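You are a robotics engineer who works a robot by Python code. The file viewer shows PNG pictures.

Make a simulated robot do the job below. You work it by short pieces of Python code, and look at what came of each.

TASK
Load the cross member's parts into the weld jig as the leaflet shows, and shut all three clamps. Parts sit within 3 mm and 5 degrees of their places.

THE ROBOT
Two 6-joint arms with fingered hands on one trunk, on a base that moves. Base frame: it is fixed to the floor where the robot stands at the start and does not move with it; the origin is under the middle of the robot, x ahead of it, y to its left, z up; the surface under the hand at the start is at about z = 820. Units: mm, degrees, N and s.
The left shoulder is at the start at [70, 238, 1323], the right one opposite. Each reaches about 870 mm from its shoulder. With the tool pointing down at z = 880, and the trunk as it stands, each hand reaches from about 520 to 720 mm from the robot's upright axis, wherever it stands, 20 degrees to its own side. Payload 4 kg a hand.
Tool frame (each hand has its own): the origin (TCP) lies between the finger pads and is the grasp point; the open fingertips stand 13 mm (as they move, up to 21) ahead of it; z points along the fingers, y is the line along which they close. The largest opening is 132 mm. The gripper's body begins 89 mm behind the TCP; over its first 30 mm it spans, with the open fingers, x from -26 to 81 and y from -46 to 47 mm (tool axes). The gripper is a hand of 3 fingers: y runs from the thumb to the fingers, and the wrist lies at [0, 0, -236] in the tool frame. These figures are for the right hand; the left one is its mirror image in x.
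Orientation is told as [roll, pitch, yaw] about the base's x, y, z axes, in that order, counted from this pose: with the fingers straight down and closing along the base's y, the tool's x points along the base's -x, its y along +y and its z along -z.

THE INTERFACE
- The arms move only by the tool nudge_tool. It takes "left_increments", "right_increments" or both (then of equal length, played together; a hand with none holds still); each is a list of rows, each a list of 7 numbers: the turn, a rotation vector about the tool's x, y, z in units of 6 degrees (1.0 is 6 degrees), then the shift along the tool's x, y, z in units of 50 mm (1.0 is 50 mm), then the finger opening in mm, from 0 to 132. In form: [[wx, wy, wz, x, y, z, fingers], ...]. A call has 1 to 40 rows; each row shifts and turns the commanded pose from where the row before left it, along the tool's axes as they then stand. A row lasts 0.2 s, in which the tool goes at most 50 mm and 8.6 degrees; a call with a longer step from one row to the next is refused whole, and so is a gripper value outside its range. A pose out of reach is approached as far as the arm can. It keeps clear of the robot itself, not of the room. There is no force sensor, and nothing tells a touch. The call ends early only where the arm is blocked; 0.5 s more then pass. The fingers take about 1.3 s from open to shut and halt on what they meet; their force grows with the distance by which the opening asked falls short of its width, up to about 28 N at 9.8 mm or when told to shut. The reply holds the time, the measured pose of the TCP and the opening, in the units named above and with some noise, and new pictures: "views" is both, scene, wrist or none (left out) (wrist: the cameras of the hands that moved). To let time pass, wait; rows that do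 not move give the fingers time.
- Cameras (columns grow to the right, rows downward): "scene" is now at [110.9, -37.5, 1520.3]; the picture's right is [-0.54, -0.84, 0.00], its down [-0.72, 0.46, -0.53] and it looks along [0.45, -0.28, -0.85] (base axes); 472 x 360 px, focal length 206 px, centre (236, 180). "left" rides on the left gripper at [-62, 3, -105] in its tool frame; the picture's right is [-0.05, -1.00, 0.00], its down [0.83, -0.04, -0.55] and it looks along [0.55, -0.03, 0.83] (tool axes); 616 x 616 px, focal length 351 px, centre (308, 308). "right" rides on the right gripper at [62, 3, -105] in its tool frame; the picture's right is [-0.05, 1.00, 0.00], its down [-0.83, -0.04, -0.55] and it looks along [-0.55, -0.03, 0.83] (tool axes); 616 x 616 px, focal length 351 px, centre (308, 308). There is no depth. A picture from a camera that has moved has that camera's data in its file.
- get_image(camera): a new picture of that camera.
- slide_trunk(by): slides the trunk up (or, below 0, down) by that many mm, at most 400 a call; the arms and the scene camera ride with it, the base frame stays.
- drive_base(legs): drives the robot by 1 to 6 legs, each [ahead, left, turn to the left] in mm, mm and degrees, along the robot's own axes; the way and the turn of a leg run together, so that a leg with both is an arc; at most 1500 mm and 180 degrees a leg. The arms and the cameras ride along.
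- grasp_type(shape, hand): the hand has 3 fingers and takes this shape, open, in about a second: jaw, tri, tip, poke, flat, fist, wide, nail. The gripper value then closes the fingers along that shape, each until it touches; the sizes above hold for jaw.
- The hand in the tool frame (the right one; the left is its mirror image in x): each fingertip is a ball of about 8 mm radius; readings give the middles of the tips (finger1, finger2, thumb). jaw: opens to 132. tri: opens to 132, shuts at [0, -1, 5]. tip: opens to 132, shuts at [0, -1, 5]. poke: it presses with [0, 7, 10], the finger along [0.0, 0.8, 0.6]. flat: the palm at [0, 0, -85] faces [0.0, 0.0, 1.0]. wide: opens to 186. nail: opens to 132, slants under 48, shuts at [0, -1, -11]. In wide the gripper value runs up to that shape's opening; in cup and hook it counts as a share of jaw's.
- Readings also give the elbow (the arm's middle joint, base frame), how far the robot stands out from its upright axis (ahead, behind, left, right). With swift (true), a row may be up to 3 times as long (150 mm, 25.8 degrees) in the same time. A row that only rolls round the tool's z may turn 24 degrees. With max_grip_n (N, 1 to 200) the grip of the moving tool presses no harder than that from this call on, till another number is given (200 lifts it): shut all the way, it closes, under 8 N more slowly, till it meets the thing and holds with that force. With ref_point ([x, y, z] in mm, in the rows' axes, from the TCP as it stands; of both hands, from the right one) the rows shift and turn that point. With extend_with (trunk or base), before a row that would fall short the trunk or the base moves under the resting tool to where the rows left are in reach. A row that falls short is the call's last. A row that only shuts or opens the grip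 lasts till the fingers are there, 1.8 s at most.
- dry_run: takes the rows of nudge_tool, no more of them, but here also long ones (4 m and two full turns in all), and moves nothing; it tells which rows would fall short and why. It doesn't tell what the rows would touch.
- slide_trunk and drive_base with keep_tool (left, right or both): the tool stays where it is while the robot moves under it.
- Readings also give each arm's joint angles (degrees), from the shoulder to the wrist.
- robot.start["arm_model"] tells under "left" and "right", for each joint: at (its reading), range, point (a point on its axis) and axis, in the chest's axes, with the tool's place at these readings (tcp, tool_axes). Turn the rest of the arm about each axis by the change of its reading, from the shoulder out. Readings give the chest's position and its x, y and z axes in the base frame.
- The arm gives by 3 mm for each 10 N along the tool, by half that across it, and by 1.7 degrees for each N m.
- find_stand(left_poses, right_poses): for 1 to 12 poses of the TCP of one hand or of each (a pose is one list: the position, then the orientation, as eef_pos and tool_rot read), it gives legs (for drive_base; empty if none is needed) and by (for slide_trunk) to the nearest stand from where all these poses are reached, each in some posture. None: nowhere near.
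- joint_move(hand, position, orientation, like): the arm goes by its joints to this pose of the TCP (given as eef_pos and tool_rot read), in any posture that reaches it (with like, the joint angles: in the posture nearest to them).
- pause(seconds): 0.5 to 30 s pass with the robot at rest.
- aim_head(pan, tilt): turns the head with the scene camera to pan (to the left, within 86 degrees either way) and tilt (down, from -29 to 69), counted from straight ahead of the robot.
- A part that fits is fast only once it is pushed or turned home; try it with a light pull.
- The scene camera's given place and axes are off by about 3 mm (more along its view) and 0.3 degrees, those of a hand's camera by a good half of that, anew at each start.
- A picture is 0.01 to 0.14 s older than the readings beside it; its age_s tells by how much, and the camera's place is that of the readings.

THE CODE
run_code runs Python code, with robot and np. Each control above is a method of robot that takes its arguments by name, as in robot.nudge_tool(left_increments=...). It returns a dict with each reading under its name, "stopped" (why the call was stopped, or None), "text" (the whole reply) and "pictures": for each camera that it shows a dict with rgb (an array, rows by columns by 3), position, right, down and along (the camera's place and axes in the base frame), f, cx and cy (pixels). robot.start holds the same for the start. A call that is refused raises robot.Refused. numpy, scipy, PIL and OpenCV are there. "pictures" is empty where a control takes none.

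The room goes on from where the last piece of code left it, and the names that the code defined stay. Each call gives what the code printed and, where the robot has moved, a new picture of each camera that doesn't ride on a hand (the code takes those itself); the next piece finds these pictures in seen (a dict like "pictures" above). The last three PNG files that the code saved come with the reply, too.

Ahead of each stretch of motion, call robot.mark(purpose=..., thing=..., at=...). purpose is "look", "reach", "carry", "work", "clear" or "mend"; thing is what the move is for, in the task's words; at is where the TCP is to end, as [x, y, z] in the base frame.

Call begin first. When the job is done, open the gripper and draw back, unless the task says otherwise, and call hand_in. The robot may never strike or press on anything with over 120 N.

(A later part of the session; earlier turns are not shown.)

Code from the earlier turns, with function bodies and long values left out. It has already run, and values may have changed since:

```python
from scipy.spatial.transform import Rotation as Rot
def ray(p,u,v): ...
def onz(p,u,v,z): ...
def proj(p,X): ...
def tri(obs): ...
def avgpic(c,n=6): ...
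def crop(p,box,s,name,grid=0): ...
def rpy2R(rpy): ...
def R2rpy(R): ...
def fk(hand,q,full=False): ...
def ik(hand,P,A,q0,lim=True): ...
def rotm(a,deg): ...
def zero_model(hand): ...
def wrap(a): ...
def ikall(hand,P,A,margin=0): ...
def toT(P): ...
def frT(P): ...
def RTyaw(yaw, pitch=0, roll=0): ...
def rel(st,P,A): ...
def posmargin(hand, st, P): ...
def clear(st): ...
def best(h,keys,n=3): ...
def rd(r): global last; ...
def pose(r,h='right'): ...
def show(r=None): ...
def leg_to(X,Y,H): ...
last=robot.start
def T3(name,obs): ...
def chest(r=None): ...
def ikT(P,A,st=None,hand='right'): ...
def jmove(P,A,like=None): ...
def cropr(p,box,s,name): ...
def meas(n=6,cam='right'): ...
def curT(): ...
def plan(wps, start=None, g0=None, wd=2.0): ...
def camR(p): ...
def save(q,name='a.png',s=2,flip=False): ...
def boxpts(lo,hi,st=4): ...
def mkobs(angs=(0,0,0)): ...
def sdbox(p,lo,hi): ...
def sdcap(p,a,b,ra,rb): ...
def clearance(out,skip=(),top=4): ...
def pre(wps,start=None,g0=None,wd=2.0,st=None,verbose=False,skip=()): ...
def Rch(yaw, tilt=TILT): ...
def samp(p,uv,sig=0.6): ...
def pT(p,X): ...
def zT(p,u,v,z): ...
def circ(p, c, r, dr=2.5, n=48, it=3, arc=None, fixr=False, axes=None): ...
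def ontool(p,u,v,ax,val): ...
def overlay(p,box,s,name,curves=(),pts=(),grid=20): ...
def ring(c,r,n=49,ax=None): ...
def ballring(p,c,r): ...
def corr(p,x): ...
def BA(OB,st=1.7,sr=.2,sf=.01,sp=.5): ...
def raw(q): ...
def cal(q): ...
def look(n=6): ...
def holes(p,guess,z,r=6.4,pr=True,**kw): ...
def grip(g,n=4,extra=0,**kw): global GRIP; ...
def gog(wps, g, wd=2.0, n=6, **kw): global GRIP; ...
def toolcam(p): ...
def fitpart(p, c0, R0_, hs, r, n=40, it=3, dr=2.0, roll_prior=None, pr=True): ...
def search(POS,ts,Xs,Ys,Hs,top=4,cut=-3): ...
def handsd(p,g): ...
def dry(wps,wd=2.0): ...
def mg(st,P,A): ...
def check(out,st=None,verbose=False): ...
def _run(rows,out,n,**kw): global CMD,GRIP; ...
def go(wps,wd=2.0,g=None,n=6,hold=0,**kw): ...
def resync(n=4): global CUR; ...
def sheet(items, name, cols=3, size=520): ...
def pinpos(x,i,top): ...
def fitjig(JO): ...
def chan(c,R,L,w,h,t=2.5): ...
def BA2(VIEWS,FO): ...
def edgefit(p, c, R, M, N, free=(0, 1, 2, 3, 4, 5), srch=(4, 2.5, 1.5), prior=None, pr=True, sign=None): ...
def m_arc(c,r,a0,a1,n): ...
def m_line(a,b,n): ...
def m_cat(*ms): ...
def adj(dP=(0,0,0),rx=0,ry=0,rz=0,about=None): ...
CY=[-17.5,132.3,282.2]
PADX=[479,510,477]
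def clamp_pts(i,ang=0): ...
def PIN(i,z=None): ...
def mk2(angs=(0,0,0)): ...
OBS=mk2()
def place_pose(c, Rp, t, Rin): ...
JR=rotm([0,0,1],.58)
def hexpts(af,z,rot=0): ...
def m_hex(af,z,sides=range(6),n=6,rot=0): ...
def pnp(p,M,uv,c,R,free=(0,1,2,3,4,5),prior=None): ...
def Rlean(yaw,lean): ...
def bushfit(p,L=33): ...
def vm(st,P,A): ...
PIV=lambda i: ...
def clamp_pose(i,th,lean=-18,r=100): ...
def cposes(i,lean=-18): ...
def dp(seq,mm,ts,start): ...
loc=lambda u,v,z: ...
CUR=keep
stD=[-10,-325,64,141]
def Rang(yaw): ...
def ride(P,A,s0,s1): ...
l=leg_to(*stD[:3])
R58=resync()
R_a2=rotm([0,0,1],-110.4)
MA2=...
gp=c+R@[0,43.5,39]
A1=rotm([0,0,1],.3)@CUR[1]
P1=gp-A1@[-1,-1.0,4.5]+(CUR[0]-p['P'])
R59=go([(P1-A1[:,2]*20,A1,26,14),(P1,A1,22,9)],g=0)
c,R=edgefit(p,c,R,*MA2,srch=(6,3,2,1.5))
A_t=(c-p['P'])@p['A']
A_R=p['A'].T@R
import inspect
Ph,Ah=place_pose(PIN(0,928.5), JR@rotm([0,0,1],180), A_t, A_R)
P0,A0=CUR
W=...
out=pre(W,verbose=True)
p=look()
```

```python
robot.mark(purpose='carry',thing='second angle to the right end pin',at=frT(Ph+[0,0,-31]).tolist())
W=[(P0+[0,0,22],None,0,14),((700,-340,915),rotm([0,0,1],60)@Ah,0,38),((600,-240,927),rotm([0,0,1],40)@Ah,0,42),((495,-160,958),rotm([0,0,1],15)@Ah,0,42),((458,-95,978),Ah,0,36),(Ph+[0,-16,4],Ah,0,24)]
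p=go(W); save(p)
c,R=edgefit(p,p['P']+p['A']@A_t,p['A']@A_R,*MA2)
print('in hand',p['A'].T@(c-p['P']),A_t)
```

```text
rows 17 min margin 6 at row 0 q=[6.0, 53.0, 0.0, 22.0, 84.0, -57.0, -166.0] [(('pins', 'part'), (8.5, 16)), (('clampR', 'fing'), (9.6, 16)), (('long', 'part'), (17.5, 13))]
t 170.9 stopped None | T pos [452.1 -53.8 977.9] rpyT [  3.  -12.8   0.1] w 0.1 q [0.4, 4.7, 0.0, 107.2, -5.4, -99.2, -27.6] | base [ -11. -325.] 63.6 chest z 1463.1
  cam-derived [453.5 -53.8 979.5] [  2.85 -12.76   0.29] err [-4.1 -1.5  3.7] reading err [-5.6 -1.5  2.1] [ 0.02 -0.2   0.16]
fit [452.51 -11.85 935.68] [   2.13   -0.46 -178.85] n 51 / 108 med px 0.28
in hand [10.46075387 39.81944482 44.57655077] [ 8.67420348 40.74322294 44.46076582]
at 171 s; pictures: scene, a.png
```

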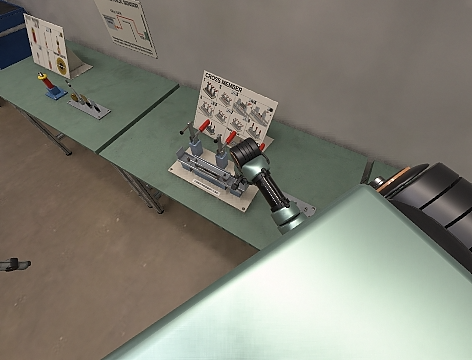

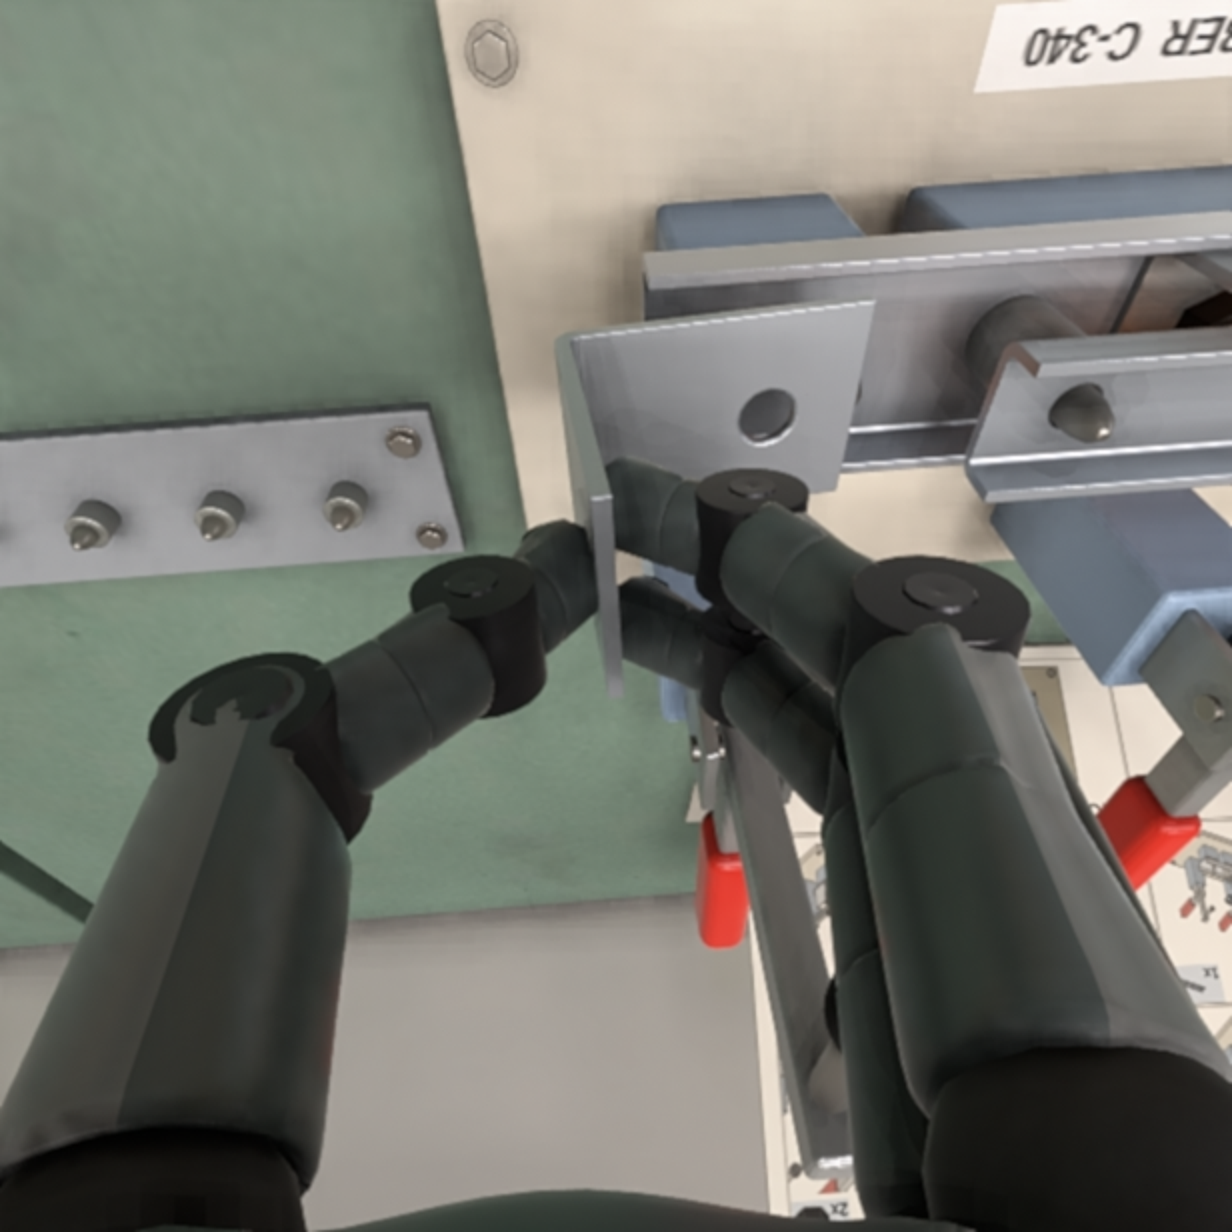

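```python
M=MA2[0]; print(M.min(0),M.max(0)); print(np.unique(M[:,0].round(1))[[0,-1]], np.unique(M[:,1].round(1)), np.unique(M[:,2].round(1)))
overlay(p,(260,130,480,370),5,'a.png',pts=[c+M@R.T][0] if False else (),grid=20)
print(pT(p,np.array([PIN(0),PIN(1),PIN(2)])))
crop(p,(490,150,616,260),8,'b.png',grid=10)
```

```text
[-23. -20.   0.] [23. 45. 52.]
[-23.  23.] [-20.  -18.  -14.1 -13.7 -10.2  -9.4  -6.4  -6.3  -6.1  -6.   -5.5  -5.4
  -5.1  -4.5  -3.4  -2.4  -2.1  -0.8  -0.7   0.7   1.5   2.1   3.4   3.5
   4.5   5.4   5.5   6.    6.1   6.3   6.4   7.8   9.4  12.2  13.3  16.5
  17.2  20.8  21.1  25.   25.1  29.4  33.7  38.   42.   42.5  43.5  44.5
  45. ] [ 0.   5.   9.1 13.2 17.3 21.4 25.5 29.5 33.6 37.7 41.8 45.9 50.  52. ]
[[423.75625207 200.57299137]
 [551.60749661 216.18820757]
 [632.49151478 184.18897538]]
at 171 s; pictures: a.png, b.png
```

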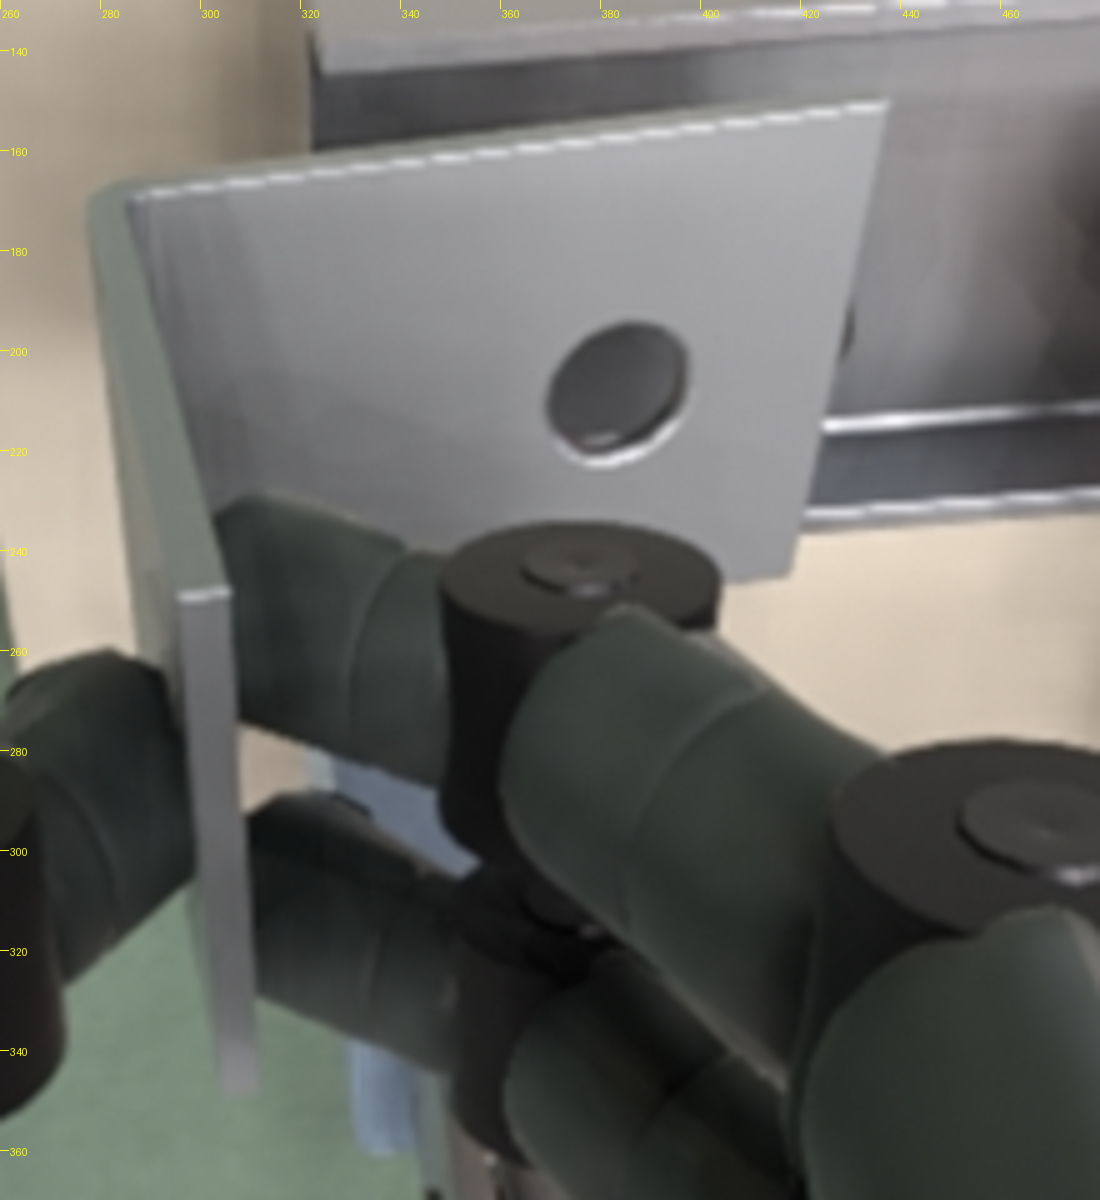

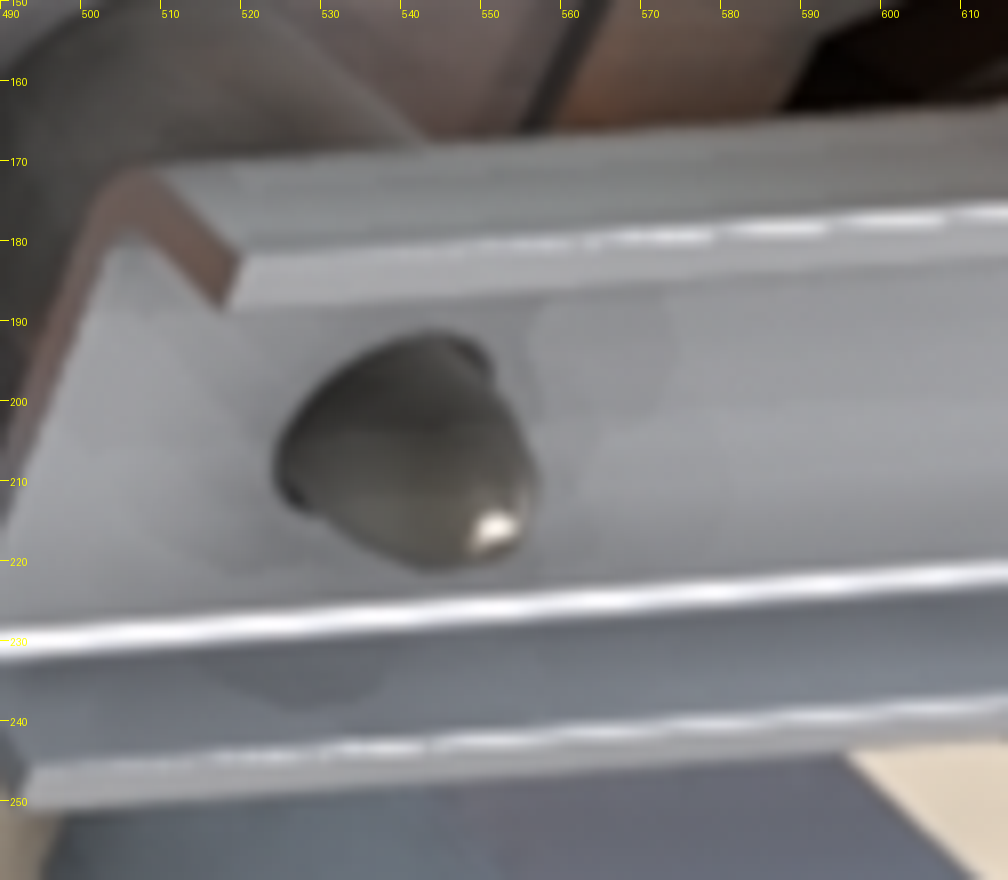

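```python
Mc=[(23,-20,0),(-23,-20,0),(23,42,0),(23,42,52),(23,45,52),(-23,42,52),(-23,45,52),(0,0,0)]
uv=[(437.3,150.7),(417.3,244.5),(286,169),(305.3,248),(295.3,249),(311.3,348),(303.6,348.4),(383,208)]
c,R=pnp(p,Mc,uv,c,R)
c,R=edgefit(p,c,R,*MA2,srch=(2.5,1.5))
print('in hand',p['A'].T@(c-p['P']),A_t, np.degrees(Rot.from_matrix((p['A'].T@R)@A_R.T).as_rotvec()))
overlay(p,(260,130,480,370),5,'a.png',pts=list(c+M@R.T),grid=20)
```

```text
pnp [454.9  -15.28 931.31] [   5.6    0.4 -179.2] res 1.56
fit [454.   -15.5  932.55] [   5.97    0.34 -179.13] n 97 / 108 med px 0.29
in hand [ 9.72017098 35.9932563  47.76759692] [ 8.67420348 40.74322294 44.46076582] [ 5.81449173 -0.11613464 -1.43032796]
at 171 s; pictures: a.png
```

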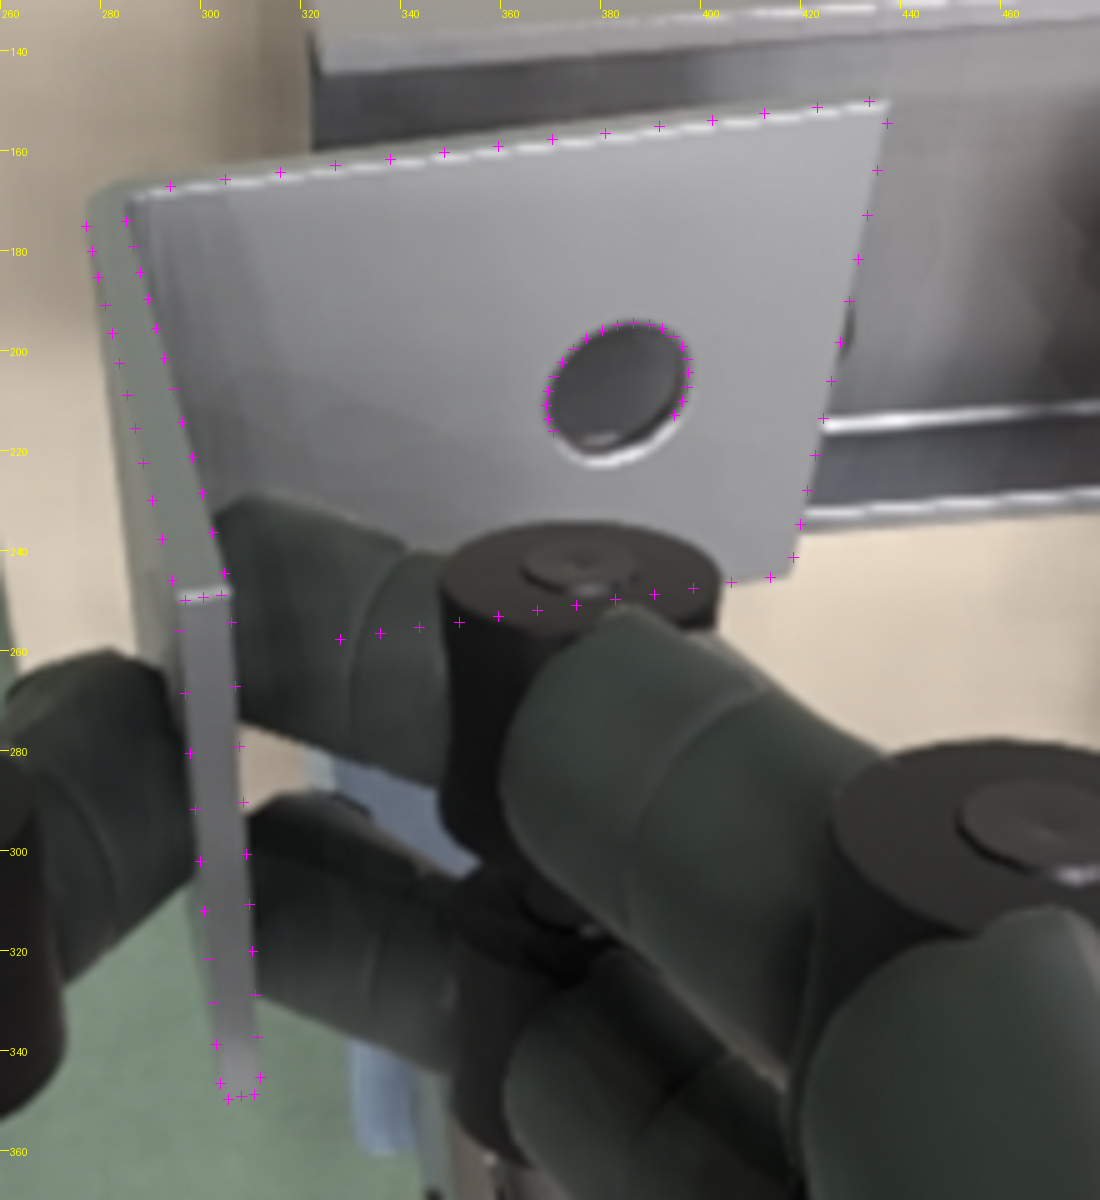

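```python
A_t=p['A'].T@(c-p['P']); A_R=p['A'].T@R
HELD=(A_t,A_R,((-23,-20,-3),(23,45,0)),3)
Ph,Ah=place_pose(PIN(0,927.5), JR@rotm([0,0,1],180), A_t, A_R)
off=CUR[0]-p['P']; print(Ph,R2rpy(Ah),off)
out=pre([(Ph+[0,-6,4],Ah,0,14),(Ph,Ah,0,8)],verbose=True)
out=pre([(Ph+[0,0,-30],Ah,0,8)],start=(Ph,Ah),skip=('pins','long'))
```

```text
[457.9772708  -36.39889279 970.19333045] [  8.96248811 -12.29512949  -1.30793405] [-0.72502028  0.0403634  -0.7915823 ]
[454. -51. 978.] [  4. -13.  -0.] [  0.   5.   0. 107.  -4. -97. -27.] 18
[457. -44. 974.] [  7. -12.  -1.] [ -0.   6.   0. 107.  -2. -94. -26.] 21
[458. -38. 971.] [  9. -12.  -1.] [ -0.   7.   0. 106.  -1. -92. -25.] 23
[458. -36. 970.] [  9. -12.  -1.] [ -0.   6.   0. 105.  -1. -92. -25.] 23
rows 4 min margin 18 at row 0 q=[0.0, 5.0, 0.0, 107.0, -4.0, -97.0, -27.0] [(('pins', 'part'), (3.5, 3)), (('clampR', 'fing'), (9.4, 2)), (('cap', 'part'), (9.8, 3)), (('long', 'part'), (13.5, 3))]
rows 6 min margin 24 at row 0 q=[-0.0, 6.0, 0.0, 105.0, -1.0, -91.0, -25.0] [(('cap', 'part'), (9.8, 0)), (('clampR', 'fing'), (9.9, 0)), (('clampR', 'palm'), (12.1, 2)), (('clampR', 'wrist'), (35.4, 5))]
at 171 s; pictures: none, as the robot has not moved
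```

```python
p=go([(Ph+[0,-6,4],Ah,0,14),(Ph+[0,0,0.5],Ah,0,8)])
c,R=edgefit(p,p['P']+p['A']@A_t,p['A']@A_R,*MA2)
print('in hand',p['A'].T@(c-p['P']),A_t)
print(pT(p,np.array([PIN(0),PIN(1),PIN(2)])))
overlay(p,(260,110,616,370),3,'a.png',pts=list(c+M@R.T)+[PIN(0),PIN(1),PIN(2)],grid=20)
crop(p,(350,170,420,240),12,'b.png',grid=10)
```

```text
rows 4 min margin 18 at row 0 q=[0.0, 5.0, 0.0, 107.0, -4.0, -97.0, -27.0] [(('pins', 'part'), (4.0, 3)), (('clampR', 'fing'), (9.4, 2)), (('cap', 'part'), (9.8, 3))]
t 172.9 stopped None | T pos [459.5 -37.  970.2] rpyT [  8.6 -12.3  -1. ] w 0.1 q [-0.3, 6.7, 0.0, 105.7, -0.7, -92.4, -25.3] | base [ -11. -325.] 63.6 chest z 1463.1
  cam-derived [460.4 -36.9 968.5] [  8.54 -12.28  -1.03] err [ 2.4 -0.5 -2.2] reading err [ 1.5 -0.6 -0.5] [-0.41  0.02  0.19]
fit [459.74   5.57 925.51] [   0.33   -0.67 -178.75] n 93 / 108 med px 0.19
in hand [10.52210308 35.77080907 47.57227452] [ 9.72017098 35.9932563  47.76759692]
[[382.78343851 198.20631804]
 [514.48653747 207.57222889]
 [590.70522251 170.82295187]]
at 173 s; pictures: scene, a.png, b.png
```

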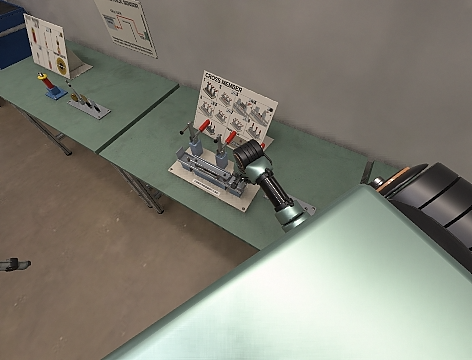

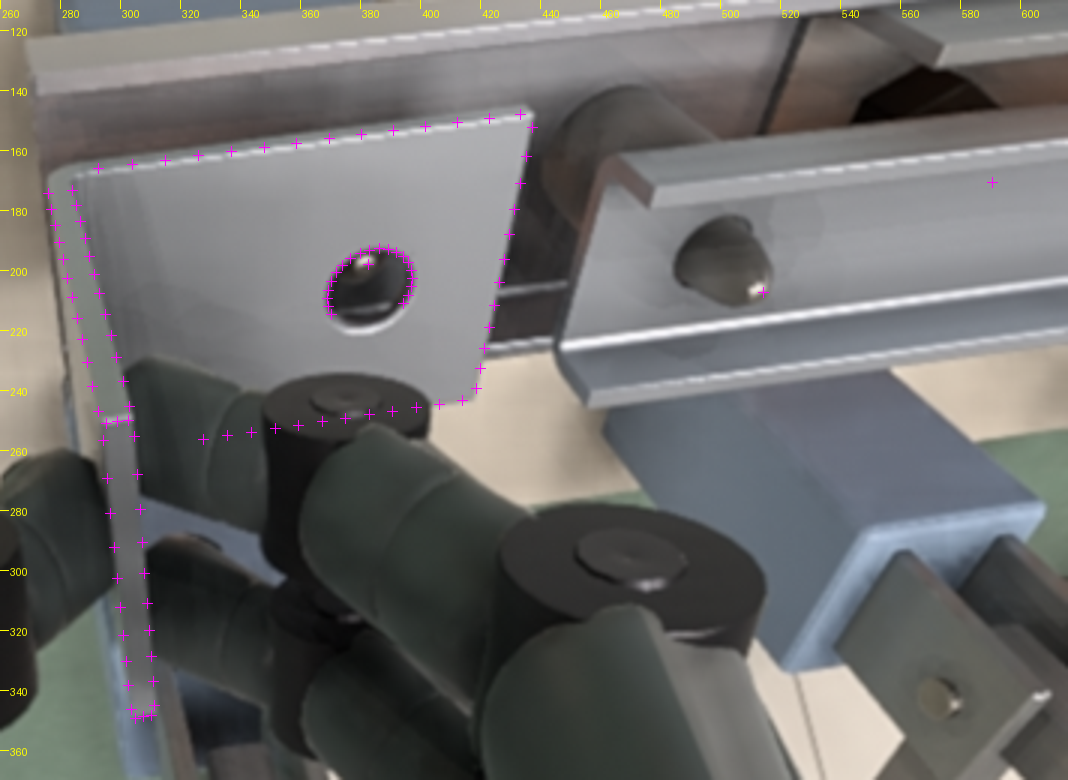

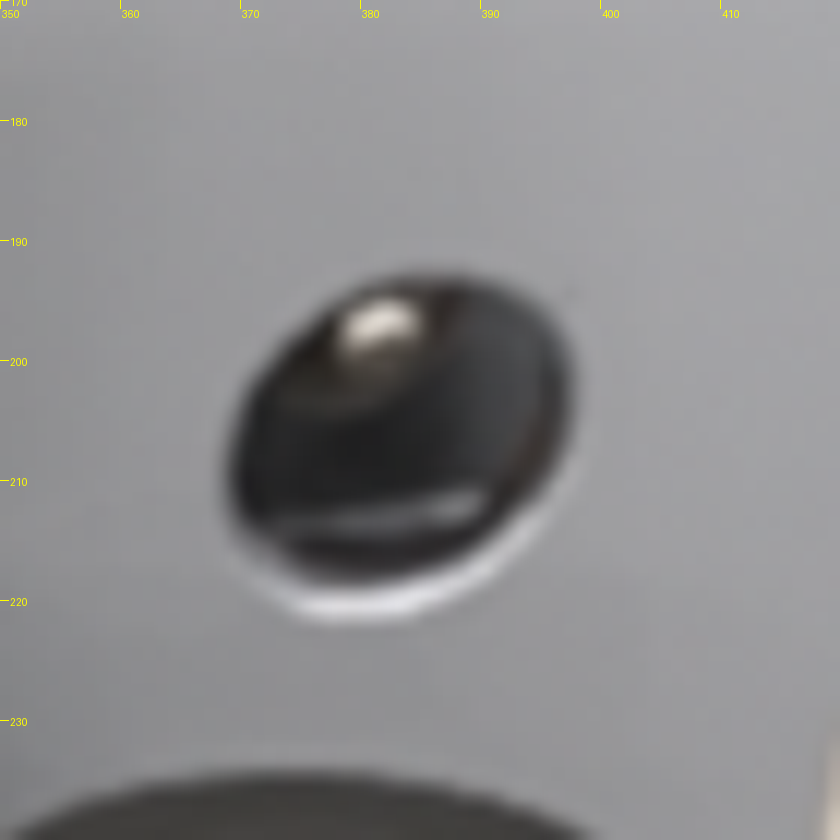

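```python
Rg=JR@rotm([0,0,1],180); rv=np.degrees(Rot.from_matrix(Rg@R.T).as_rotvec()); print(rv)
P1,A1=adj((-1.7,0.5,-1.5),*rv,about=c-p['P'])
p=go([(P1,A1,0,3),(P1+[0,0,-17],A1,0,6)])
c,R=edgefit(p,p['P']+p['A']@A_t,p['A']@A_R,*MA2)
print('in hand',p['A'].T@(c-p['P']),A_t)
overlay(p,(230,90,616,370),3,'a.png',pts=list(c+M@R.T)+[PIN(0),PIN(1),PIN(2)],grid=20)
```

```text
[ 0.3432835  -0.6650033  -0.66862057]
rows 6 min margin 23 at row 0 q=[-0.0, 6.0, 0.0, 105.0, -1.0, -92.0, -25.0] [(('pins', 'part'), (-1.5, 3)), (('long', 'part'), (1.1, 5)), (('clampR', 'fing'), (9.6, 0))]
t 174.4 stopped None | T pos [456.4 -36.9 951. ] rpyT [  9.4 -12.9  -1.7] w 0.1 q [-1.6, 5.6, 0.0, 103.6, -2.2, -88.1, -24.8] | base [ -11. -325.] 63.6 chest z 1463.1
  cam-derived [457.6 -37.3 950.2] [  9.36 -12.76  -1.69] err [ 1.5 -0.9 -1.1] reading err [ 0.3 -0.5 -0.3] [0.29 0.18 0.23]
fit [457.41   5.06 908.53] [ 1.500e-01  1.700e-01 -1.794e+02] n 91 / 108 med px 0.36
in hand [10.63518728 35.25096129 46.67718582] [ 9.72017098 35.9932563  47.76759692]
at 174 s; pictures: scene, a.png
```

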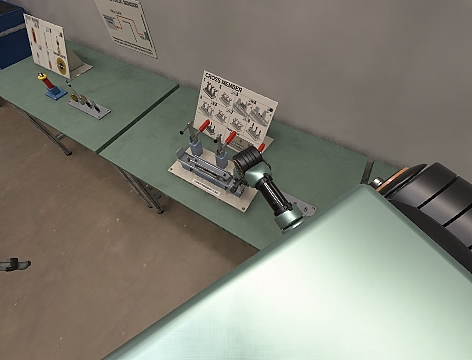

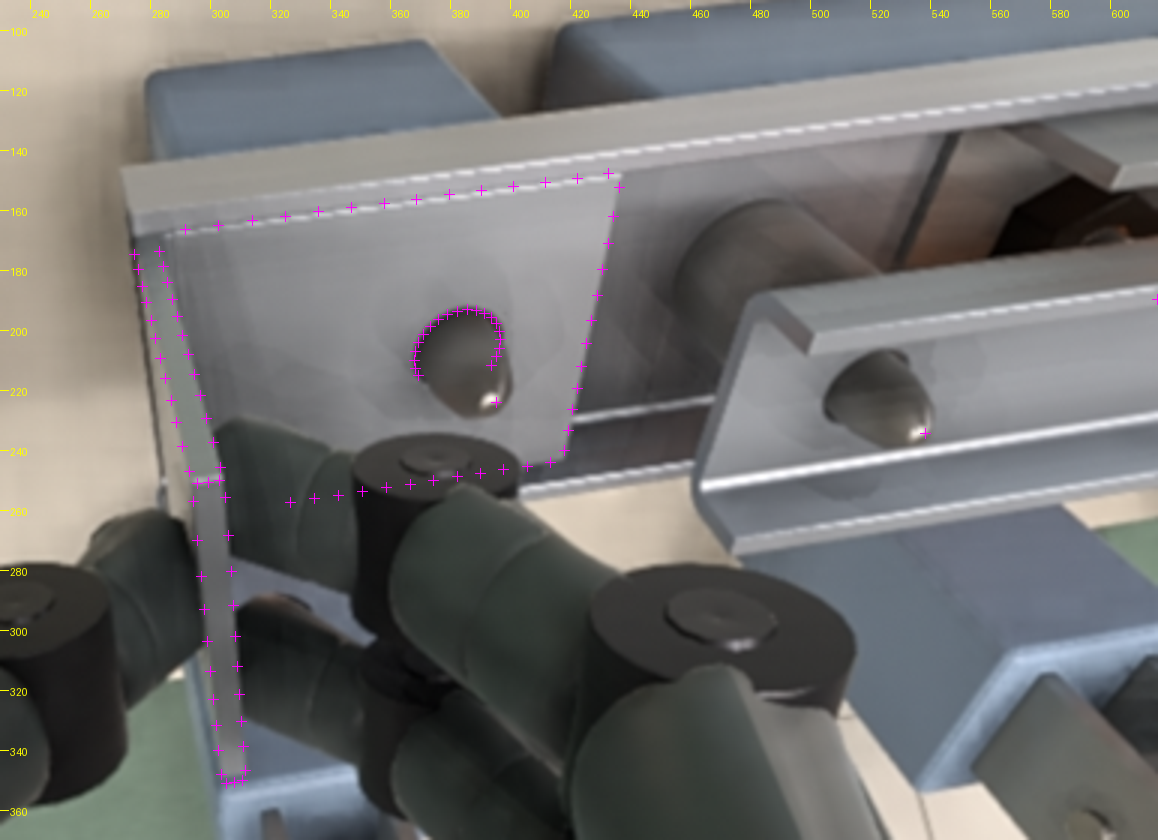

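```python
p=go([(CUR[0]+[0,0.2,-11],None,0,5)])
c,R=edgefit(p,p['P']+p['A']@A_t,p['A']@A_R,*MA2)
print('in hand',p['A'].T@(c-p['P']),A_t)
overlay(p,(230,90,616,370),3,'a.png',pts=list(c+M@R.T)+[PIN(0),PIN(1),PIN(2)],grid=20)
```

```text
rows 5 min margin 26 at row 4 q=[-1.0, 5.0, 0.0, 101.0, -3.0, -86.0, -25.0] [(('pins', 'part'), (-1.5, 3)), (('long', 'part'), (0.8, 0)), (('clampR', 'palm'), (14.4, 0))]
t 175.6 stopped None | T pos [457.6 -37.  941.7] rpyT [  9.4 -13.   -1.7] w 0.1 q [-1.7, 5.5, 0.0, 102.0, -2.3, -86.3, -24.7] | base [ -11. -325.] 63.6 chest z 1463.1
  cam-derived [457.  -36.7 941.5] [  9.4  -12.94  -1.78] err [ 0.5 -0.2  1.5] reading err [ 1.1 -0.4  1.7] [ 0.12 -0.07  0.  ]
fit [458.61   6.5  897.85] [-5.5000e-01  1.7000e-01 -1.7908e+02] n 79 / 108 med px 0.26
in hand [ 9.50628236 35.68290841 49.06660197] [ 9.72017098 35.9932563  47.76759692]
at 176 s; pictures: scene, a.png
```

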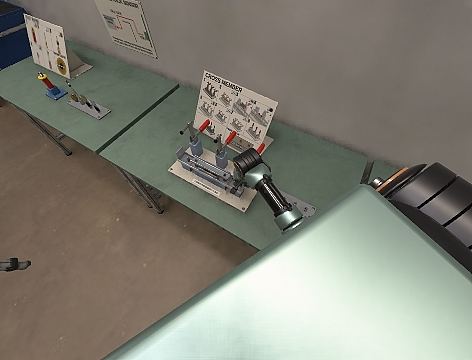

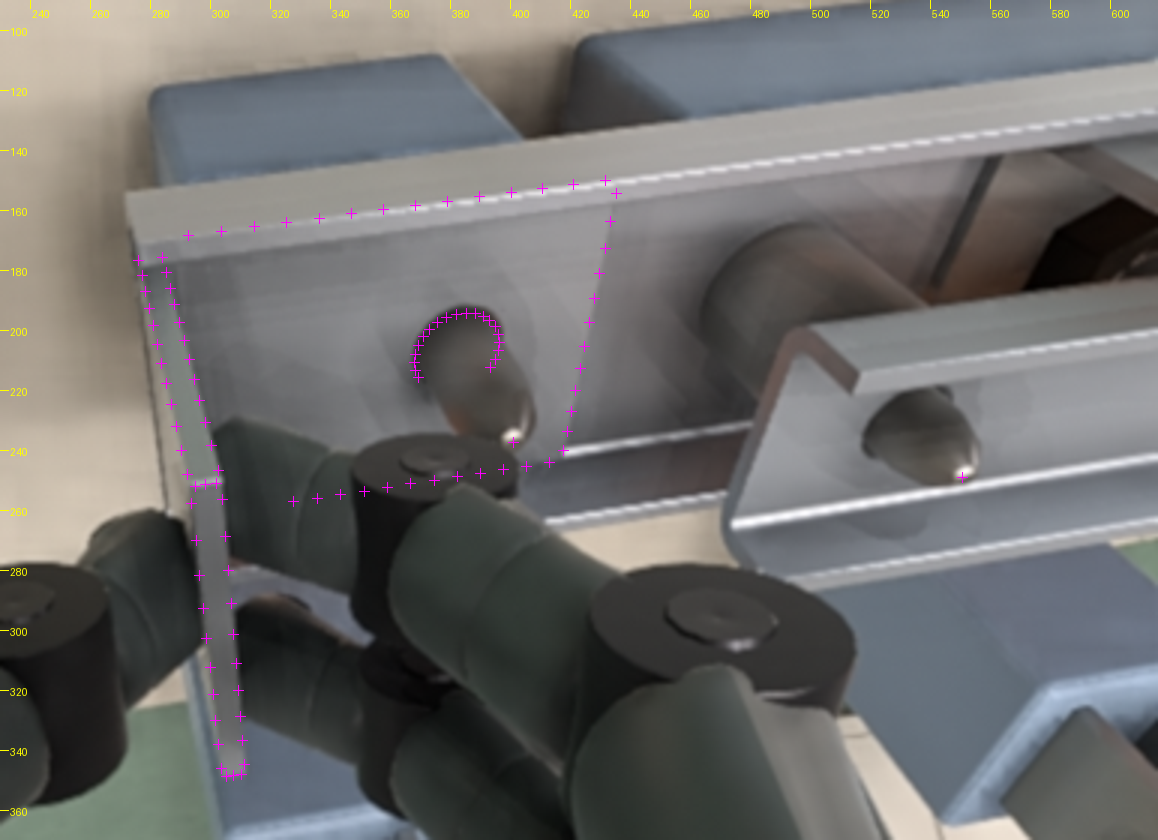

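```python
robot.mark(purpose='clear',thing='second angle',at=frT(CUR[0]+[-10,0,30]).tolist())
keep=CUR; p=_run([[0,0,0,0,0,0,22]],None,4); CUR=keep; HELD=None
c,R=edgefit(p,c,R,*MA2)
overlay(p,(230,90,616,370),3,'a.png',pts=[PIN(0),PIN(1),PIN(2)],grid=20)
```

```text
t 176.8 stopped None | T pos [456.3 -35.9 940.5] rpyT [  9.4 -12.9  -1.7] w 22.7 q [-1.7, 5.4, 0.0, 101.7, -2.4, -86.0, -24.8] | base [ -11. -325.] 63.6 chest z 1463.1
fit [459.96   5.65 896.32] [-3.0000e-01  1.6000e-01 -1.7911e+02] n 79 / 108 med px 0.25
at 177 s; pictures: scene, a.png
```

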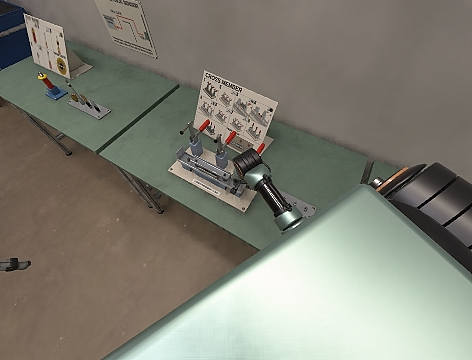

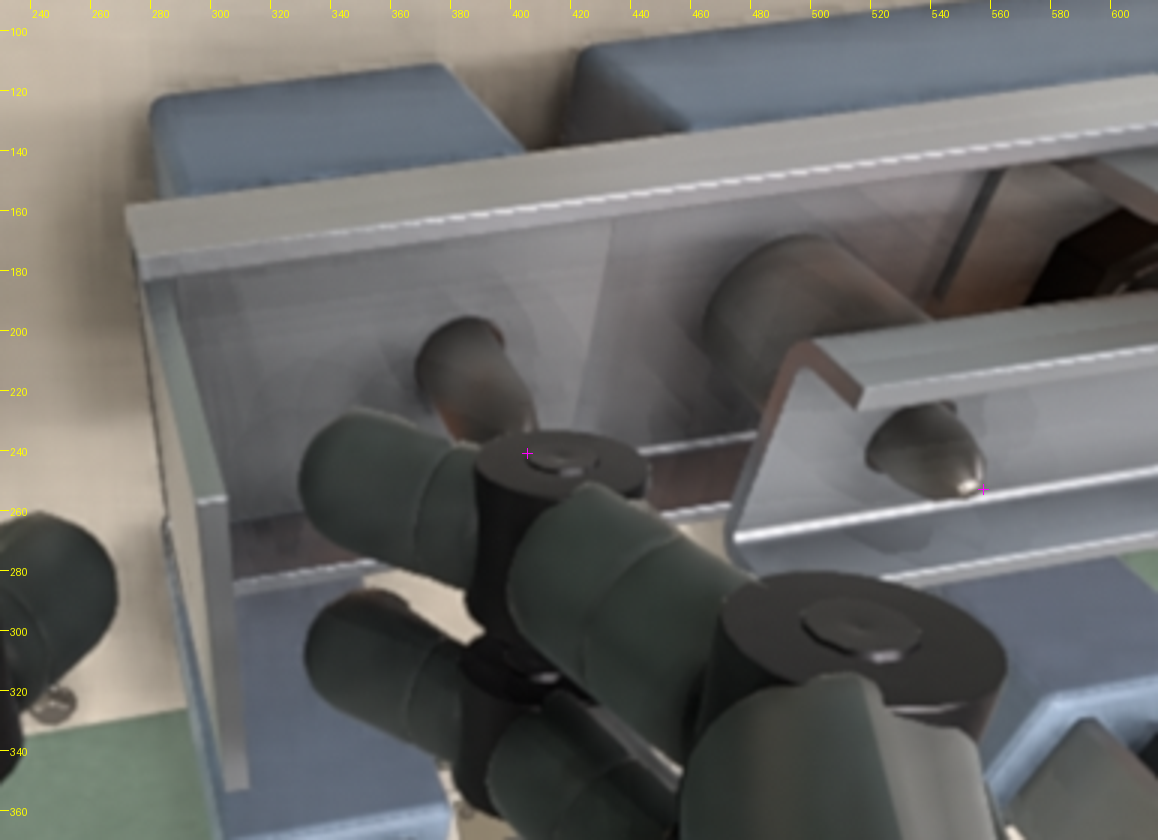

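```python
Xs=np.arange(-200,161,10);Ys=np.arange(-400,401,10);Hs=np.arange(0,91,2);Ts=[140,100,60,0]
GG=np.array(np.meshgrid(Xs,Ys,Hs,Ts,indexing='ij')).reshape(4,-1).T.astype(float)
GG=GG[clear(GG)]; print(len(GG))
def cm(i,lean=-18,r=100,back=50,out_=30):
    P0,A0=clamp_pose(i,3,lean,r); P9,A9=clamp_pose(i,90,lean,r)
    ps=[(P0-A0[:,2]*back,A0)]+[clamp_pose(i,t,lean,r) for t in (3,30,60,90)]+[(P9-A9[:,2]*out_,A9)]
    return np.minimum.reduce([vm(GG,P,A) for P,A in ps])
for lean in (-10,-18,-26):
    m=[cm(i,lean) for i in range(3)]
    for nm,mm_ in [('R',m[0]),('M',m[1]),('L',m[2]),('RM',np.minimum(m[0],m[1])),('ML',np.minimum(m[1],m[2])),('all',np.minimum.reduce(m))]:
        j=mm_.argmax(); print(lean,nm,GG[j],round(mm_[j],1))
print(PADX,CY,PIV(0))
```

```text
490768
-10 R [ -60. -270.   76.  140.] 24.0
-10 M [ -50. -170.   80.  140.] 24.5
-10 L [-50. -20.  80. 140.] 24.5
-10 RM [-60. 210.  30. 140.] 15.5
-10 ML [-60. 380.  28. 140.] 15.8
-10 all [ 10. 400.  14. 140.] -7.6
-18 R [ -20. -310.   80.  140.] 20.4
-18 M [ -20. -160.   80.  140.] 20.2
-18 L [-20. -10.  80. 140.] 20.0
-18 RM [  0. 270.  20. 140.] 10.9
-18 ML [-10. 400.  24. 140.] 10.1
-18 all [ 40. 380.  12. 140.] -28.2
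-26 R [  10. -320.   82.  140.] 17.0
-26 M [  10. -170.   82.  140.] 17.1
-26 L [ 10. -20.  82. 140.] 17.1
-26 RM [ 40. 280.  18. 140.] 6.0
-26 ML [ 20. 400.  22. 140.] 2.1
-26 all [ 60.  30.  50. 140.] -55.5
[479, 510, 477] [-17.5, 132.3, 282.2] [546.00995 -17.5     961.     ]
at 177 s; pictures: none, as the robot has not moved
```

```python
def show_st(i,st,lean=-18,r=100):
    P0,A0=clamp_pose(i,3,lean,r); P9,A9=clamp_pose(i,90,lean,r)
    ps=[(P0-A0[:,2]*50,A0)]+[clamp_pose(i,t,lean,r) for t in (3,20,40,60,75,90)]+[(P9-A9[:,2]*30,A9)]
    print('clamp',i,st,lean); check([(P,A,0) for P,A in ps],st,True)
show_st(0,[-11,-325,63.6,140]); show_st(0,[-20,-310,80,140]); show_st(0,[-11,-325,76,140]); show_st(0,[0,-40,56,140])
print(last['text'][:1500])
```

```text
clamp 0 [-11, -325, 63.6, 140] -18
[ 659.  -16. 1015.] [ 0. 15.  1.] [0. 0. 0. 0. 0. 0. 0.] -99
[646. -16. 966.] [ 0. 15.  1.] [0. 0. 0. 0. 0. 0. 0.] -99
[640. -17. 995.] [ 0. -2.  1.] [ 33.  23.   0.  60.  18. -94. -39.] 21
[ 623.  -17. 1025.] [  0. -22.   1.] [ 21.  17.   0.  84.  -2. -94. -32.] 21
[ 596.  -17. 1048.] [ -0. -42.   1.] [ 12.   5.   0.  95. -32. -86. -31.] 26
[ 572.  -17. 1058.] [ -0. -57.   1.] [  6.  -5.   0.  96. -56. -75. -26.] 10
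[ 546.  -18. 1061.] [ -0. -72.   1.] [  1. -13.   0.  91. -81. -65. -11.] -1
[ 517.  -18. 1070.] [ -0. -72.   1.] [ -1. -18.   0.  94. -86. -64. -12.] -9
clamp 0 [-20, -310, 80, 140] -18
[ 659.  -16. 1015.] [ 0. 15.  1.] [ 21.  53.   0.  49.  59. -95. -43.] 20
[646. -16. 966.] [ 0. 15.  1.] [ 22.  49.   0.  43.  56. -89. -45.] 26
[640. -17. 995.] [ 0. -2.  1.] [  1.  56.   0.  76.  54. -83. -22.] 32
[ 623.  -17. 1025.] [  0. -22.   1.] [ -9.  57.   0.  98.  34. -84.  -2.] 31
[ 596.  -17. 1048.] [ -0. -42.   1.] [-10.  42.   0. 109.  -1. -95.  -1.] 20
[ 572.  -17. 1058.] [ -0. -57.   1.] [-11.  25.   0. 111. -32. -92.  -7.] 23
[ 546.  -18. 1061.] [ -0. -72.   1.] [-12.  11.   0. 105. -61. -83.  -5.] 32
[ 517.  -18. 1070.] [ -0. -72.   1.] [-13.   5.   0. 109. -66. -83.  -8.] 25
clamp 0 [-11, -325, 76, 140] -18
[ 659.  -16. 1015.] [ 0. 15.  1.] [ 32.  45.   0.  45.  47. -97. -44.] 18
[646. -16. 966.] [ 0. 15.  1.] [ 32.  41.   0.  38.  45. -91. -47.] 24
[640. -17. 995.] [ 0. -2.  1.] [ 14.  45.   0.  73.  41. -90. -27.] 25
[ 623.  -17. 1025.] [  0. -22.   1.] [  4.  42.   0.  94.  21. -92. -13.] 23
[ 596.  -17. 1048.] [ -0. -42.   1.] [ -1.  28.   0. 105. -13. -95. -14.] 20
[ 572.  -17. 1058.] [ -0. -57.   1.] [ -4.  14.   0. 106. -41. -88. -16.] 27
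[ 546.  -18. 1061.] [ -0. -72.   1.] [ -7.   2.   0. 101. -68. -78.  -8.] 21
[ 517.  -18. 1070.] [ -0. -72.   1.] [ -8.  -3.   0. 104. -73. -77. -10.] 13
clamp 0 [0, -40, 56, 140] -18
[ 659.  -16. 1015.] [ 0. 15.  1.] [  7.  53.   0.  75.  63. -98. -46.] 17
[646. -16. 966.] [ 0. 15.  1.] [  6.  48.   0.  71.  58. -94. -49.] 21
[640. -17. 995.] [ 0. -2.  1.] [-12.  59.   0.  96.  57. -80. -29.] 35
[ 623.  -17. 1025.] [  0. -22.   1.] [-29.  71.   0. 117.  37. -70.  -0.] 27
[ 596.  -17. 1048.] [ -0. -42.   1.] [-33.  51.   0. 129.  -2. -82.  -0.] 15
[ 572.  -17. 1058.] [ -0. -57.   1.] [-36.  25.   0. 130. -35. -75. -11.] 14
[ 546.  -18. 1061.] [ -0. -72.   1.] [-40.   6.   0. 124. -68. -58.  -4.] 20
[ 517.  -18. 1070.] [ -0. -72.   1.] [-43.  -2.   0. 127. -74. -54.  -5.] 15
clock: 176.8
left_eef_pos: [-73.1, 248.3, 1218.7]
left_tool_rot: [-0.1, 0.2, 42.5]
left_width: 132.1
left_shape: jaw
left_fingertips: [[-11.4, 73.8, 5.0], [11.5, 74.2, 4.5], [0.0, -74.4, 4.1]]
left_joint angles: [-23.3, 136.2, 0.0, 121.9, -61.0, 46.7, -59.8]
left_elbow: [-301.0, 168.3, 1664.3]
right_eef_pos: [411.7, -199.9, 940.5]
right_tool_rot: [9.4, -12.9, -23.1]
right_width: 22.7
right_shape: jaw
right_fingertips: [[11.6, 18.4, 5.2], [-11.6, 18.1, 4.8], [-0.3, -20.0, 4.4]]
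right_joint angles: [-1.7, 5.4, 0.0, 101.7, -2.4, -86.0, -24.8]
right_elbow: [117.2, -434.0, 1142.5]
right joints allow a turn about the tool's z of: [190.0, -140.0]
trunk travel left (down, up): [-908.0, 32.0]
robot x, y, heading: [-128.8, -298.6, 42.2]
stands out: [517.0, 252.0, 539.0, 328.0]
chest position: [-128.7, -294.7, 1463.1]
chest axes: [[0.7373, 0.6755, -0.0018], [-0.6755, 0.7373, -0.0006], [0.001, 0.0017, 1.0]]
head pan, tilt: [-32.5, 58.0]
at 177 s; pictures: none, as the robot has not moved
```

```python
OBS['angR']=np.vstack([boxpts((435,-38.4,895),(482,-35.4,950),3),boxpts((435,-38,895),(482,27,898),4)])
P0,A0=CUR
Pg,Ag=clamp_pose(0,3); Ppre=Pg-Ag[:,2]*48
W1=[(P0+[-4,-2,28],None,22,14),(P0+[-2,-45,45],RTyaw(0,-8,5),26,25),((490,-112,1000),RTyaw(0,-3,2),32,30)]
out=pre(W1,verbose=True)
s1=[-20,-310,80,140]
W2=[((590,-108,1018),RTyaw(0.5,8,0),40,42),((652,-75,1020),Ag,46,38),(Ppre,Ag,46,28)]
out2=pre(W2,start=out[-1][:2],g0=32,st=s1,verbose=True)
print(check([out[-1]],s1), check([out[-1]],[-15,-318,72,140]))
print(leg_to(*s1[:3]))
```

```text
[456. -37. 944.] [  9. -13.  -2.] [ -1.   5.   0. 102.  -3. -86. -25.] 26
[455. -38. 953.] [  9. -13.  -2.] [ -1.   5.   0. 103.  -3. -88. -25.] 26
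[454. -42. 965.] [  9. -12.  -2.] [ -2.   6.   0. 106.  -2. -91. -25.] 24
[454. -56. 975.] [  8. -11.  -1.] [ -2.   9.   0. 109.   2. -95. -24.] 20
[458. -76. 984.] [ 6. -8. -0.] [ -3.  14.   0. 111.   8. -99. -23.] 16
[471. -95. 992.] [ 4. -6.  0.] [  -3.   21.    0.  111.   17. -101.  -20.] 14
[ 485. -108.  998.] [ 2. -4.  0.] [  -2.   26.    0.  110.   24. -102.  -18.] 13
[ 490. -112. 1000.] [ 2. -3.  0.] [  -2.   28.    0.  110.   27. -102.  -17.] 13
rows 8 min margin 13 at row 7 q=[-2.0, 28.0, 0.0, 110.0, 27.0, -102.0, -17.0] [(('angR', 'fing'), (8.5, 0)), (('clampR', 'fing'), (11.4, 4)), (('clampR', 'palm'), (14.7, 0)), (('long', 'fing'), (23.5, 0))]
[ 499. -112. 1002.] [ 2. -2.  0.] [0. 0. 0. 0. 0. 0. 0.] -99
[ 526. -111. 1006.] [1. 1. 0.] [0. 0. 0. 0. 0. 0. 0.] -99
[ 564. -108. 1013.] [1. 5. 0.] [0. 0. 0. 0. 0. 0. 0.] -99
[ 599. -100. 1018.] [0. 9. 1.] [0. 0. 0. 0. 0. 0. 0.] -99
[ 630.  -85. 1019.] [-0. 13.  1.] [-17.  74.   0.  75.  90. -75. -30.] 40
[ 649.  -65. 1018.] [-0. 15.  1.] [  1.  63.   0.  63.  77. -87. -36.] 28
[ 656.  -40. 1016.] [ 0. 15.  1.] [ 12.  57.   0.  55.  68. -92. -40.] 23
[ 658.  -23. 1013.] [ 0. 15.  1.] [ 19.  54.   0.  50.  61. -94. -42.] 21
[ 658.  -16. 1013.] [ 0. 15.  1.] [ 21.  53.   0.  48.  59. -94. -43.] 21
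rows 9 min margin -99 at row 0 q=[0.0, 0.0, 0.0, 0.0, 0.0, 0.0, 0.0] [(('clampR', 'fing'), (24.7, 6)), (('postR', 'fing'), (54.1, 1)), (('clampR', 'palm'), (56.3, 0)), (('angR', 'fing'), (60.0, 0))]
('rows 1 min margin -99 at row 0 q=[0.0, 0.0, 0.0, 0.0, 0.0, 0.0, 0.0]', -99) ('rows 1 min margin 29 at row 0 q=[-18.0, 52.0, 0.0, 115.0, 46.0, -86.0, 1.0]', np.float64(28.818800196012987))
[11.476567812083204, 13.313717084671557, 16.4]
at 177 s; pictures: none, as the robot has not moved
```

```python
def stroke(i,lean=-18,r=100):
    P9,A9=clamp_pose(i,90,lean,r)
    return [clamp_pose(i,t,lean,r) for t in (3,20,40,60,75,90)]+[(P9-A9[:,2]*28+[0,0,4],A9)]
def over(i,lean=-18):  # from above the open arm to the handle
    y=CY[i]; Pg,Ag=clamp_pose(i,3,lean)
    return [(np.array([520,y,1095.]),RTyaw(.6,-66)),(np.array([580,y,1095.]),RTyaw(.6,-42)),(np.array([635,y,1065.]),RTyaw(.6,-12)),(Pg-Ag[:,2]*45,Ag)]
for lean in (-14,-18):
    Pg,Ag=clamp_pose(0,3,lean)
    side=[(np.array([500,-105,990.]),RTyaw(0,-4)),(np.array([590,-100,1005.]),RTyaw(0,6)),(np.array([650,-70,1015.]),Ag),(Pg-Ag[:,2]*45,Ag)]
    f=lambda ps:np.minimum.reduce([vm(GG,P,A) for P,A in ps])
    mR=f(side+stroke(0,lean)); mR2=f(side[2:]+stroke(0,lean)); mM=f(over(1,lean)+stroke(1,lean)); mL=f(over(2,lean)+stroke(2,lean))
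    near=(GG[:,3]==140)
    for nm,m in [('R',mR),('R2',mR2),('M',mM),('L',mL)]:
        for H in (68,72,74,76,78,80,84):
            k=np.where(near&(GG[:,2]==H))[0]; j=k[m[k].argmax()]; print(lean,nm,GG[j],round(m[j],1),end=' | ')
        print()
```

```text
-14 R [ -60. -240.   68.  140.] 15.8 | -14 R [ -50. -280.   72.  140.] 16.0 | -14 R [ -40. -300.   74.  140.] 15.0 | -14 R [ -30. -320.   76.  140.] 14.1 | -14 R [ -30. -340.   78.  140.] 13.9 | -14 R [ -10. -370.   80.  140.] 13.4 | -14 R [   0. -400.   84.  140.] 11.7 | 
-14 R2 [ -70. -180.   68.  140.] 20.3 | -14 R2 [ -60. -240.   72.  140.] 20.6 | -14 R2 [ -50. -270.   74.  140.] 20.8 | -14 R2 [ -50. -280.   76.  140.] 19.9 | -14 R2 [ -40. -310.   78.  140.] 20.4 | -14 R2 [ -30. -330.   80.  140.] 19.3 | -14 R2 [ -10. -380.   84.  140.] 19.3 | 
-14 M [-70. -60.  68. 140.] 19.6 | -14 M [ -60. -100.   72.  140.] 17.7 | -14 M [ -60. -120.   74.  140.] 17.2 | -14 M [ -60. -130.   76.  140.] 16.6 | -14 M [ -50. -150.   78.  140.] 15.8 | -14 M [ -40. -170.   80.  140.] 14.5 | -14 M [ -30. -210.   84.  140.] 13.2 | 
-14 L [-70.  90.  68. 140.] 19.5 | -14 L [-70.  60.  72. 140.] 18.0 | -14 L [-60.  30.  74. 140.] 17.3 | -14 L [-60.  20.  76. 140.] 16.6 | -14 L [-50.   0.  78. 140.] 15.8 | -14 L [-50. -20.  80. 140.] 15.4 | -14 L [-30. -60.  84. 140.] 13.2 | 
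-18 R [ -40. -230.   68.  140.] 12.1 | -18 R [ -40. -270.   72.  140.] 12.3 | -18 R [ -30. -300.   74.  140.] 13.1 | -18 R [ -20. -320.   76.  140.] 12.8 | -18 R [ -10. -340.   78.  140.] 12.5 | -18 R [   0. -360.   80.  140.] 12.0 | -18 R [  10. -400.   84.  140.] 11.4 | 
-18 R2 [ -60. -180.   68.  140.] 17.8 | -18 R2 [ -50. -220.   72.  140.] 18.9 | -18 R2 [ -40. -250.   74.  140.] 19.1 | -18 R2 [ -30. -280.   76.  140.] 19.3 | -18 R2 [ -30. -300.   78.  140.] 19.0 | -18 R2 [ -20. -320.   80.  140.] 18.5 | -18 R2 [   0. -370.   84.  140.] 17.8 | 
-18 M [-60. -50.  68. 140.] 17.6 | -18 M [-50. -90.  72. 140.] 16.9 | -18 M [ -40. -110.   74.  140.] 15.2 | -18 M [ -40. -130.   76.  140.] 14.8 | -18 M [ -40. -150.   78.  140.] 13.6 | -18 M [ -30. -170.   80.  140.] 13.1 | -18 M [ -20. -210.   84.  140.] 11.3 | 
-18 L [-60. 100.  68. 140.] 17.5 | -18 L [-50.  60.  72. 140.] 16.8 | -18 L [-50.  40.  74. 140.] 16.1 | -18 L [-40.  20.  76. 140.] 14.9 | -18 L [-40.   0.  78. 140.] 14.6 | -18 L [-30. -20.  80. 140.] 13.1 | -18 L [-20. -60.  84. 140.] 11.8 |
at 177 s; pictures: none, as the robot has not moved
```

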